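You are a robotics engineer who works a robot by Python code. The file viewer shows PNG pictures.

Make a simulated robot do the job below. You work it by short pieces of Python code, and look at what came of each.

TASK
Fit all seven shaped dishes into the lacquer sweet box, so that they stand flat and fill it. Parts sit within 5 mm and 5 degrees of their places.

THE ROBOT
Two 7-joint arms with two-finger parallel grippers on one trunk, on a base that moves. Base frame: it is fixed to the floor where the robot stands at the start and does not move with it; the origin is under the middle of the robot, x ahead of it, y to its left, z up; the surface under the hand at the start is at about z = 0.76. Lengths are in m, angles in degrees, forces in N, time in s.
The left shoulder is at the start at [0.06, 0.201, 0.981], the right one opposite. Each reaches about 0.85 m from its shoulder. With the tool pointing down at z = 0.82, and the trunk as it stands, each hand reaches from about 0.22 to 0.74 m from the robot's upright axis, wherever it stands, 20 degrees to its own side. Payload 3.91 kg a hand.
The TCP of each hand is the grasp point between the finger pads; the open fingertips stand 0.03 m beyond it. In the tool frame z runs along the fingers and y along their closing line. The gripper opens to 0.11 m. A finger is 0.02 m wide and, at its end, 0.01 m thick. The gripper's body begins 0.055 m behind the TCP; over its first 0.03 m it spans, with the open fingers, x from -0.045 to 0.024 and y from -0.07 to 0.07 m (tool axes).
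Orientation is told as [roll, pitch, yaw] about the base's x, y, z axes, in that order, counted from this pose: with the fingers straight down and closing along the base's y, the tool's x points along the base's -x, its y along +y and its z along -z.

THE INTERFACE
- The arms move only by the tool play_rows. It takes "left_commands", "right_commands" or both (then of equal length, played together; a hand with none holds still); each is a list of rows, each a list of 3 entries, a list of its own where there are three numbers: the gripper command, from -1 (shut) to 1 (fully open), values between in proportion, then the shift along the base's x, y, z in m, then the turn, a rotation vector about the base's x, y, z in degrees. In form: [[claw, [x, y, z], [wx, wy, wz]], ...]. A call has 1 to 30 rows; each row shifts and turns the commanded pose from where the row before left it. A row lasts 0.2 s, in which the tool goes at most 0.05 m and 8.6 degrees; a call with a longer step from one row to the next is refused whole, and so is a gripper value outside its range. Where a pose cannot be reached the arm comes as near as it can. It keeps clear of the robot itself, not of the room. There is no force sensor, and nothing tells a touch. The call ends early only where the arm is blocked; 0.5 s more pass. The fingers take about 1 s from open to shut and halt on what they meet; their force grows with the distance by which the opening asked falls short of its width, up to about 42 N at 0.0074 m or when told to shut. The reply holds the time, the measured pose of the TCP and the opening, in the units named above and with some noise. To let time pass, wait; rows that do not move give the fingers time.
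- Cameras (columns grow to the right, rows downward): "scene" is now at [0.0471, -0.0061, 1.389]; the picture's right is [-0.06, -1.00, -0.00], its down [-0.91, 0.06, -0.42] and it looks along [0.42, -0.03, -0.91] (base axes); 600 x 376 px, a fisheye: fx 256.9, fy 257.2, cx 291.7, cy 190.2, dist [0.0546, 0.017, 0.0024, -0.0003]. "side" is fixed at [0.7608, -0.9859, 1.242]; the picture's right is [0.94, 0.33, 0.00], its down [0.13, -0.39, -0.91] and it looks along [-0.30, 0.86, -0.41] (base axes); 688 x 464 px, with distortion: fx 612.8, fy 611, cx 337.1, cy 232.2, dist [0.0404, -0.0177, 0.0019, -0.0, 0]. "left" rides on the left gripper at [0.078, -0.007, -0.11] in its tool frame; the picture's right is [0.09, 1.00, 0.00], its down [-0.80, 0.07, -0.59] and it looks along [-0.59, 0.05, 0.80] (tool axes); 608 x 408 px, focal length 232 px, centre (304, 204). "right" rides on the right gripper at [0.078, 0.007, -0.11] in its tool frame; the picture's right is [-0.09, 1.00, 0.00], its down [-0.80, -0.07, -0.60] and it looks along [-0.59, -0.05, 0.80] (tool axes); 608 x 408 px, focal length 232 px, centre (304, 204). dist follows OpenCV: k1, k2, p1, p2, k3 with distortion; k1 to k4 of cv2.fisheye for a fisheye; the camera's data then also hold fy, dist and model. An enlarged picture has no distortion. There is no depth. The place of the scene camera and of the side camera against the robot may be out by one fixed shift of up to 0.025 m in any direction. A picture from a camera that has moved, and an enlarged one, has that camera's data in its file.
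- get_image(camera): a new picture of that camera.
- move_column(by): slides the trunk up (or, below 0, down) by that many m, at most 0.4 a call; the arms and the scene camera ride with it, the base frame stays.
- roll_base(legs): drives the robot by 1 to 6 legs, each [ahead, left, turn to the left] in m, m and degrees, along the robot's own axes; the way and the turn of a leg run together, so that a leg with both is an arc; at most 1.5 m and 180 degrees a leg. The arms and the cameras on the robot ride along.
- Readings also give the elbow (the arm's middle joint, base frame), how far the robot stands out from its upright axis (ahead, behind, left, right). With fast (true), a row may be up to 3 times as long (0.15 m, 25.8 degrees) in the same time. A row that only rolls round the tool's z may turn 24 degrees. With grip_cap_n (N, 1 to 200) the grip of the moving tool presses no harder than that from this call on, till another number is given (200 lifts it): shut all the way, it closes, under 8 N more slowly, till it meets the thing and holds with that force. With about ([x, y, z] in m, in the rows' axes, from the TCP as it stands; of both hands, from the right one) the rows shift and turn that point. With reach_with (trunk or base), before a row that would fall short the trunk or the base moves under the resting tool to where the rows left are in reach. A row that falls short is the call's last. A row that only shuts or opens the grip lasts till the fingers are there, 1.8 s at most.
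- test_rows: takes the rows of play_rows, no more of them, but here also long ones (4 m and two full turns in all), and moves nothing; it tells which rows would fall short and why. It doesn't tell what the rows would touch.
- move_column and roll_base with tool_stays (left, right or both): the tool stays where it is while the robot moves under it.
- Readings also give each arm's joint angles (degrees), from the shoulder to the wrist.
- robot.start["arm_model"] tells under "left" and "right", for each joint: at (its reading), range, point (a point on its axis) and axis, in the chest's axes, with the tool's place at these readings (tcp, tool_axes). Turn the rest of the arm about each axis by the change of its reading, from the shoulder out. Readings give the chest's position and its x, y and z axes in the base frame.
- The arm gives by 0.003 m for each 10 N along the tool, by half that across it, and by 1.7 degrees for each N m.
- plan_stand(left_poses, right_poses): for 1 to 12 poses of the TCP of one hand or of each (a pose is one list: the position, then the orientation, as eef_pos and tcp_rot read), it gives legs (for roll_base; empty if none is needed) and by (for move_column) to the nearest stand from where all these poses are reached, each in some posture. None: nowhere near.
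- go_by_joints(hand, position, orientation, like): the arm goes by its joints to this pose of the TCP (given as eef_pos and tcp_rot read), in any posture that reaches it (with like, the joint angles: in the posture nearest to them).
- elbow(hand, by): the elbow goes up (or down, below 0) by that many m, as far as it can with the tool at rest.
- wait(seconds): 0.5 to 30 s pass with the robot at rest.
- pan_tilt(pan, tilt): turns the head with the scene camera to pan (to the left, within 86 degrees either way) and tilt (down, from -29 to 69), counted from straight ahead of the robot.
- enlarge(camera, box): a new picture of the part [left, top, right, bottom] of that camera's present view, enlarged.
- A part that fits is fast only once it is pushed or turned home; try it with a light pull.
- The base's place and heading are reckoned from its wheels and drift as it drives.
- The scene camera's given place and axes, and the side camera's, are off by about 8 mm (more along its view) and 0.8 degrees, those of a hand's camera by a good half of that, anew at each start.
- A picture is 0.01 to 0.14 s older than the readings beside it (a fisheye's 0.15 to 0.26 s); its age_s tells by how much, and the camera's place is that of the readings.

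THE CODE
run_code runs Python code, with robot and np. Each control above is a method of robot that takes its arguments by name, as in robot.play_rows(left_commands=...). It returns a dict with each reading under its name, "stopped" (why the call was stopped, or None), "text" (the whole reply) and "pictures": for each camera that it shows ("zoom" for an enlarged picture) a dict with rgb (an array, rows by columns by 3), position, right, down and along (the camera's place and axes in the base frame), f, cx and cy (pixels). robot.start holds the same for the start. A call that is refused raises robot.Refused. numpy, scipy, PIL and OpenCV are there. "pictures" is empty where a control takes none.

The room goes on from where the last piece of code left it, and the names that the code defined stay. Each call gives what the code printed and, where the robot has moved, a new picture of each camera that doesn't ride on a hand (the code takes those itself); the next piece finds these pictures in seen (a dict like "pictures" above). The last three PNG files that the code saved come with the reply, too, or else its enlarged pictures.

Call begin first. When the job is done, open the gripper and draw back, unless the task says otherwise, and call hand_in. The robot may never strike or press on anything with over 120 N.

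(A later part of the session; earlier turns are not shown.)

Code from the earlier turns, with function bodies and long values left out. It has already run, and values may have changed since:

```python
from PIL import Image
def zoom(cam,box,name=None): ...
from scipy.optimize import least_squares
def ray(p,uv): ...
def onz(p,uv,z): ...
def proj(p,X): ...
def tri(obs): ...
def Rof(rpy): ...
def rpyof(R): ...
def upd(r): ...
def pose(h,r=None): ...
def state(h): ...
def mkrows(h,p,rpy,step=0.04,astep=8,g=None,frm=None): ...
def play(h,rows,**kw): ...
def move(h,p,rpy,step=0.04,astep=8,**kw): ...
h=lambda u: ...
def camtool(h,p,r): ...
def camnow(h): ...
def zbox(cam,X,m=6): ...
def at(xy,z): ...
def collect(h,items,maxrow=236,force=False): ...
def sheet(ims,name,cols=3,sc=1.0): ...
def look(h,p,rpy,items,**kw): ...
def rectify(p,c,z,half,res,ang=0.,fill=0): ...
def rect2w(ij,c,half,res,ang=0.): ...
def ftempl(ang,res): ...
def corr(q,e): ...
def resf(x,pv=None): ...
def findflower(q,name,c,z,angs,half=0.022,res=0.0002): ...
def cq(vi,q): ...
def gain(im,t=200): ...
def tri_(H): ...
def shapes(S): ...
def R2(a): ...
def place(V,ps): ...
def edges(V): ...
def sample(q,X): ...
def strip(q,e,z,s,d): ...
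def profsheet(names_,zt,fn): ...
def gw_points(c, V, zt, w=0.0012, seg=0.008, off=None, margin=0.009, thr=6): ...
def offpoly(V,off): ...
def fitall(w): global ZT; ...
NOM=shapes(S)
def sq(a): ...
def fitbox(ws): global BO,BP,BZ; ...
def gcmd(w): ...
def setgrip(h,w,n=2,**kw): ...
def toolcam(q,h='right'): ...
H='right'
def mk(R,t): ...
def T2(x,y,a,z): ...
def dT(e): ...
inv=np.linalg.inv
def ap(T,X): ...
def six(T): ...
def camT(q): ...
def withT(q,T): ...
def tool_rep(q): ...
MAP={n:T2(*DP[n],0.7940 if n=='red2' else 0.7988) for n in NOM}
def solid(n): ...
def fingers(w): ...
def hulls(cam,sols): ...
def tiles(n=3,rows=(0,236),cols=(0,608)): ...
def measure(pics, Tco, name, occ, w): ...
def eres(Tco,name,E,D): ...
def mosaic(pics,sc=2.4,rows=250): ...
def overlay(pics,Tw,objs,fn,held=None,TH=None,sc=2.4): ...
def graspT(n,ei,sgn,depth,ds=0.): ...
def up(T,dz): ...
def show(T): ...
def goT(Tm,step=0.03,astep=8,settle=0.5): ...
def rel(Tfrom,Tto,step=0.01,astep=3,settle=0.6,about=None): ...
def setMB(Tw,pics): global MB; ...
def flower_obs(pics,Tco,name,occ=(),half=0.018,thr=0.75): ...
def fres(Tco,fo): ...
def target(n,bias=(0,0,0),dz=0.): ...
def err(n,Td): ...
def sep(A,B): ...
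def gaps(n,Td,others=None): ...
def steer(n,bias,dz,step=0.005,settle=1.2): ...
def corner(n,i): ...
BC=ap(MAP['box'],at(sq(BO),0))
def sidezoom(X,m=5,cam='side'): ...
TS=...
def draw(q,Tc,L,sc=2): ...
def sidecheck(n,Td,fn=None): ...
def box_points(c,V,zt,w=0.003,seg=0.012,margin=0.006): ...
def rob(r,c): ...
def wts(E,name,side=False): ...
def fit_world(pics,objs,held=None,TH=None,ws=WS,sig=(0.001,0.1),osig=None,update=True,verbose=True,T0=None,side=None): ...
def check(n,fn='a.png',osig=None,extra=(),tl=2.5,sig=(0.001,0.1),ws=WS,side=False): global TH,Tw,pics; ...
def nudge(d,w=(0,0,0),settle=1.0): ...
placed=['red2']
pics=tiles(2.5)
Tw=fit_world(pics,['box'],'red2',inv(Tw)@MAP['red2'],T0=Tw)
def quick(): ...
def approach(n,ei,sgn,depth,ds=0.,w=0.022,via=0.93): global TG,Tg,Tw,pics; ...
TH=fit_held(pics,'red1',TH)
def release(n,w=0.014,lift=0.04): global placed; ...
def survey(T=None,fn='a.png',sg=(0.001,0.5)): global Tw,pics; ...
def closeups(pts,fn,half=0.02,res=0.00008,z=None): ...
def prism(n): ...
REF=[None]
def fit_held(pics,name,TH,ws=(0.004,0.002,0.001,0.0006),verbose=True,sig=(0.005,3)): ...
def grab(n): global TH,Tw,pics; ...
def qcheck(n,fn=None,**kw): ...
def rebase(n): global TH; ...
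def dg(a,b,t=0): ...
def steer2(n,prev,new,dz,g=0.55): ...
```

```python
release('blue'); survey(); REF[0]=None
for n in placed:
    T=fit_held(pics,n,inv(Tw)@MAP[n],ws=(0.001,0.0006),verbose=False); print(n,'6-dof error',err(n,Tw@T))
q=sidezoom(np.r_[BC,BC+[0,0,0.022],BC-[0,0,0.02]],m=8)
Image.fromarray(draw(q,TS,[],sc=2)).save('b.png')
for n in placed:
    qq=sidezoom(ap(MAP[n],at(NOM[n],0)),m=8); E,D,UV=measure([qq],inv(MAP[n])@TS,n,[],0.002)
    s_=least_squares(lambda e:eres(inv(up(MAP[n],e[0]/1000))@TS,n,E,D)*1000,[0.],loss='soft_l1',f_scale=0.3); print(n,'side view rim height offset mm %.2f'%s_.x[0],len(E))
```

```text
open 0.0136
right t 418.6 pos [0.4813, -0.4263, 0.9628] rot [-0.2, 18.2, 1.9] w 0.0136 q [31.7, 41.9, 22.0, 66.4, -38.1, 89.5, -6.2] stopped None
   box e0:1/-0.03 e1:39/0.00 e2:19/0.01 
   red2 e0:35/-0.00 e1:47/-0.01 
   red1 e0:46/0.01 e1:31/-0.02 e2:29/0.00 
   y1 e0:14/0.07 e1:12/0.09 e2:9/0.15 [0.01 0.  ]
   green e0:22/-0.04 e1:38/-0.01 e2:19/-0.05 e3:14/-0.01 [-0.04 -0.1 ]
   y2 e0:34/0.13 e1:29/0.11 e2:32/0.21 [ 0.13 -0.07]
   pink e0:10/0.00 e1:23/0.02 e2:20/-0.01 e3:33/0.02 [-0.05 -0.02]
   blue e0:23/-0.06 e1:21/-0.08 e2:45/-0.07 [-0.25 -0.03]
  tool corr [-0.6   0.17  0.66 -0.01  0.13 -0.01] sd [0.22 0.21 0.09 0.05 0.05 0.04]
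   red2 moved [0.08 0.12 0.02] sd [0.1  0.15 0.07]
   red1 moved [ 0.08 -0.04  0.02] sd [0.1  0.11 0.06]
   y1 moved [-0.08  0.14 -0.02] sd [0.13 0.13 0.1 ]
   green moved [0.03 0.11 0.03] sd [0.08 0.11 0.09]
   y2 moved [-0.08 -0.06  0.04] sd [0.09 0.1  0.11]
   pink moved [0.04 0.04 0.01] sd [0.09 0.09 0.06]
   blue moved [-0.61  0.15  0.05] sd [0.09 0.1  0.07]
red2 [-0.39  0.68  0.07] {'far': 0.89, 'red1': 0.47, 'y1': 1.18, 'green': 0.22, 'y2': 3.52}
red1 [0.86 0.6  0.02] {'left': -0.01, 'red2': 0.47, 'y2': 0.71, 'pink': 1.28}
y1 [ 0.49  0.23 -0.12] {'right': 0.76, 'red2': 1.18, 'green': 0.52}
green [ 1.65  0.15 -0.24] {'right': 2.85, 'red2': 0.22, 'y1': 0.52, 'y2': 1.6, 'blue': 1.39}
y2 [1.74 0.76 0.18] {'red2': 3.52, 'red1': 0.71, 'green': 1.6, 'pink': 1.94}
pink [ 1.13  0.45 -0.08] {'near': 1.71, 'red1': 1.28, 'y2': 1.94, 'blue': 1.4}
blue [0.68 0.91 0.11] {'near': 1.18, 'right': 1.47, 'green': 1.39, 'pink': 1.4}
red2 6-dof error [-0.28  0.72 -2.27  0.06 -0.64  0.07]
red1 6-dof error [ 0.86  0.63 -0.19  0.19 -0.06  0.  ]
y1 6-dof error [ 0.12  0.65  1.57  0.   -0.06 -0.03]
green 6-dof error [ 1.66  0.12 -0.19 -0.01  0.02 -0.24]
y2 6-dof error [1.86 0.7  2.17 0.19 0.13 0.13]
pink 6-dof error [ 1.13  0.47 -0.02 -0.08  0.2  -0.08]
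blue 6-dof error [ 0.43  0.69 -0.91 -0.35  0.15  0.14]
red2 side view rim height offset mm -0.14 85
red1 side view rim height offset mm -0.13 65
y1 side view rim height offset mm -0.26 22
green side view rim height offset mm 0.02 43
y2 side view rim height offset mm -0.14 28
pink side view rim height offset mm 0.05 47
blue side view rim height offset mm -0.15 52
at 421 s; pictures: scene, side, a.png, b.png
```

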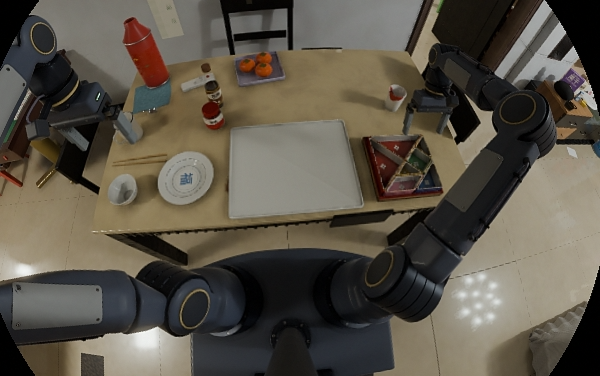

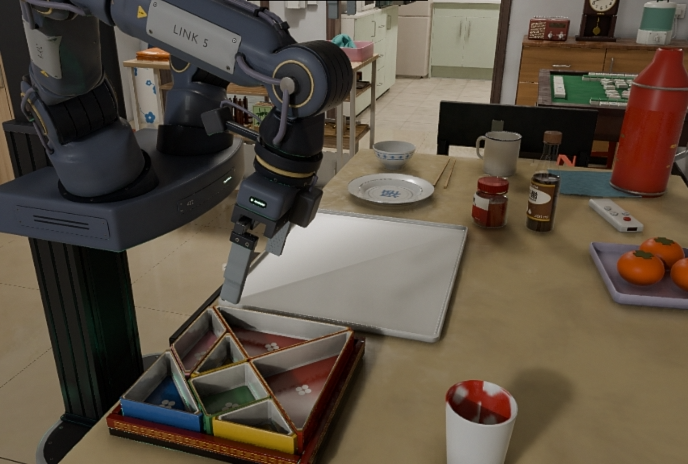

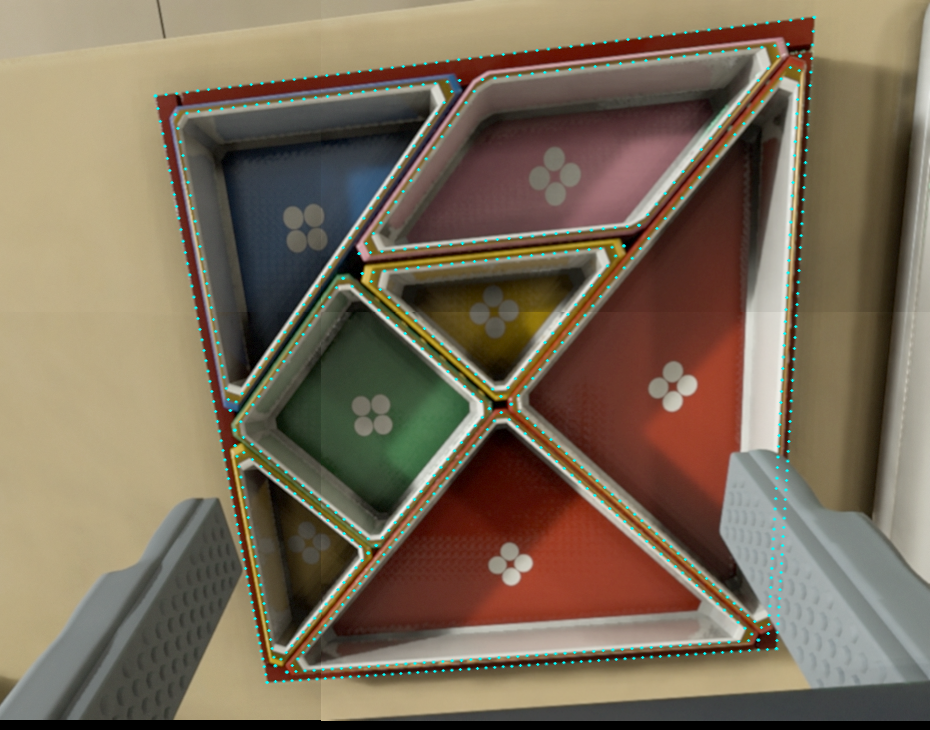

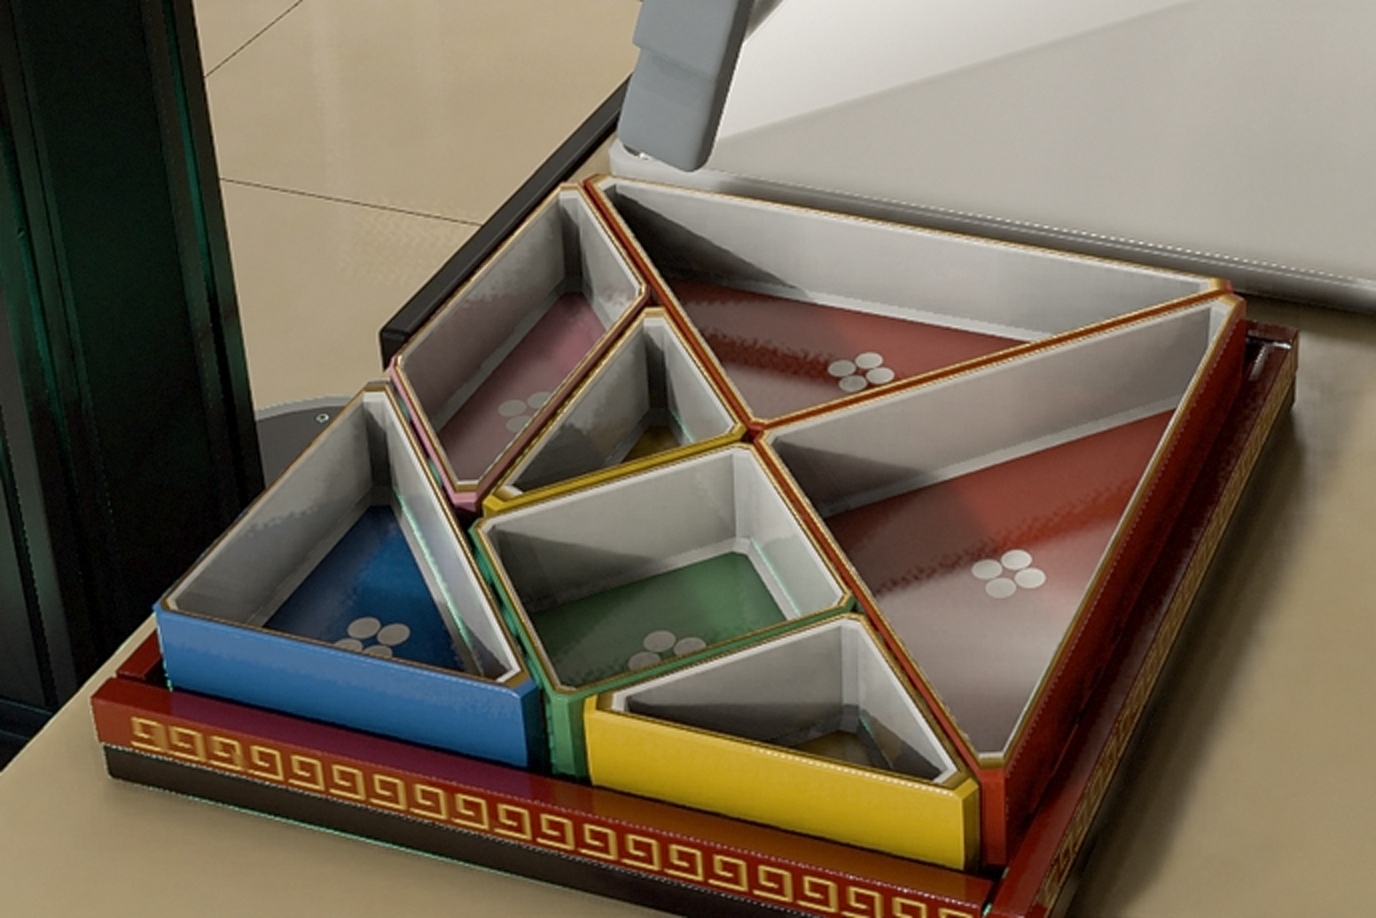

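```python
move(H,[0.36,-0.47,1.12],[0,0,0]); upd(robot.wait(seconds=2)); state('right'); state('left')
q=zoom('scene',[345,115,460,215],'a.png')
```

```text
right t 425.7 pos [0.3617, -0.4702, 1.1185] rot [-0.1, 0.2, 0.0] w 0.1098 q [48.8, 6.1, 23.3, 83.9, -20.7, 82.1, -24.4] stopped None
left t 425.7 pos [0.3276, 0.3313, 1.1809] rot [0.1, 0.1, -0.1] w 0.1101 q [-19.1, -7.3, -18.6, 94.2, -22.4, 92.9, -0.4] stopped None
at 426 s; pictures: scene, side, a.png
```

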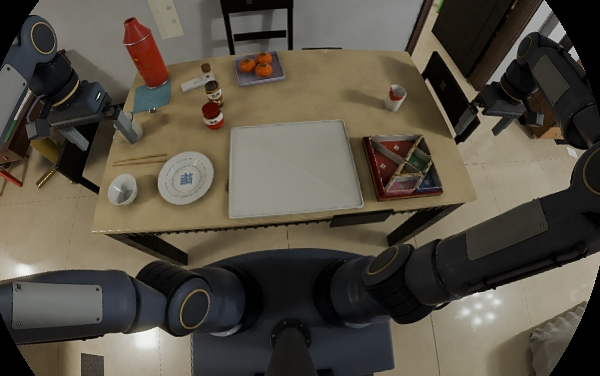

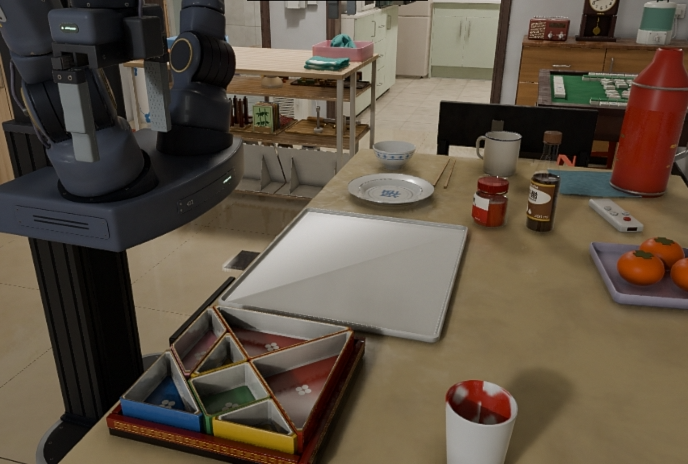

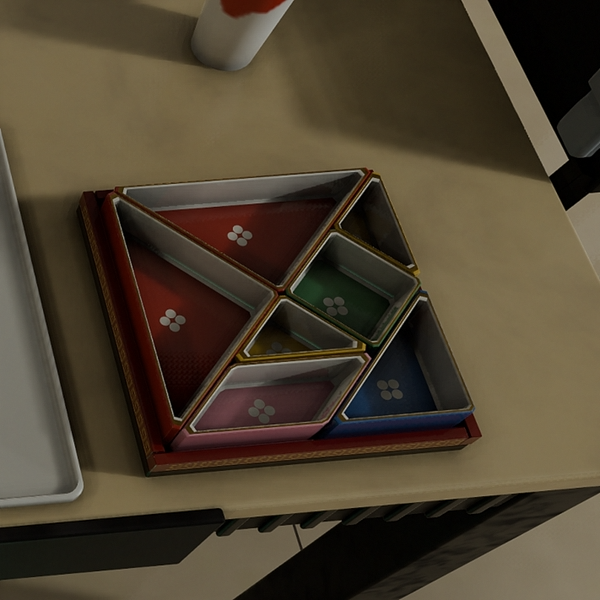

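Request:
hand_in()

```text
Handed in.
```

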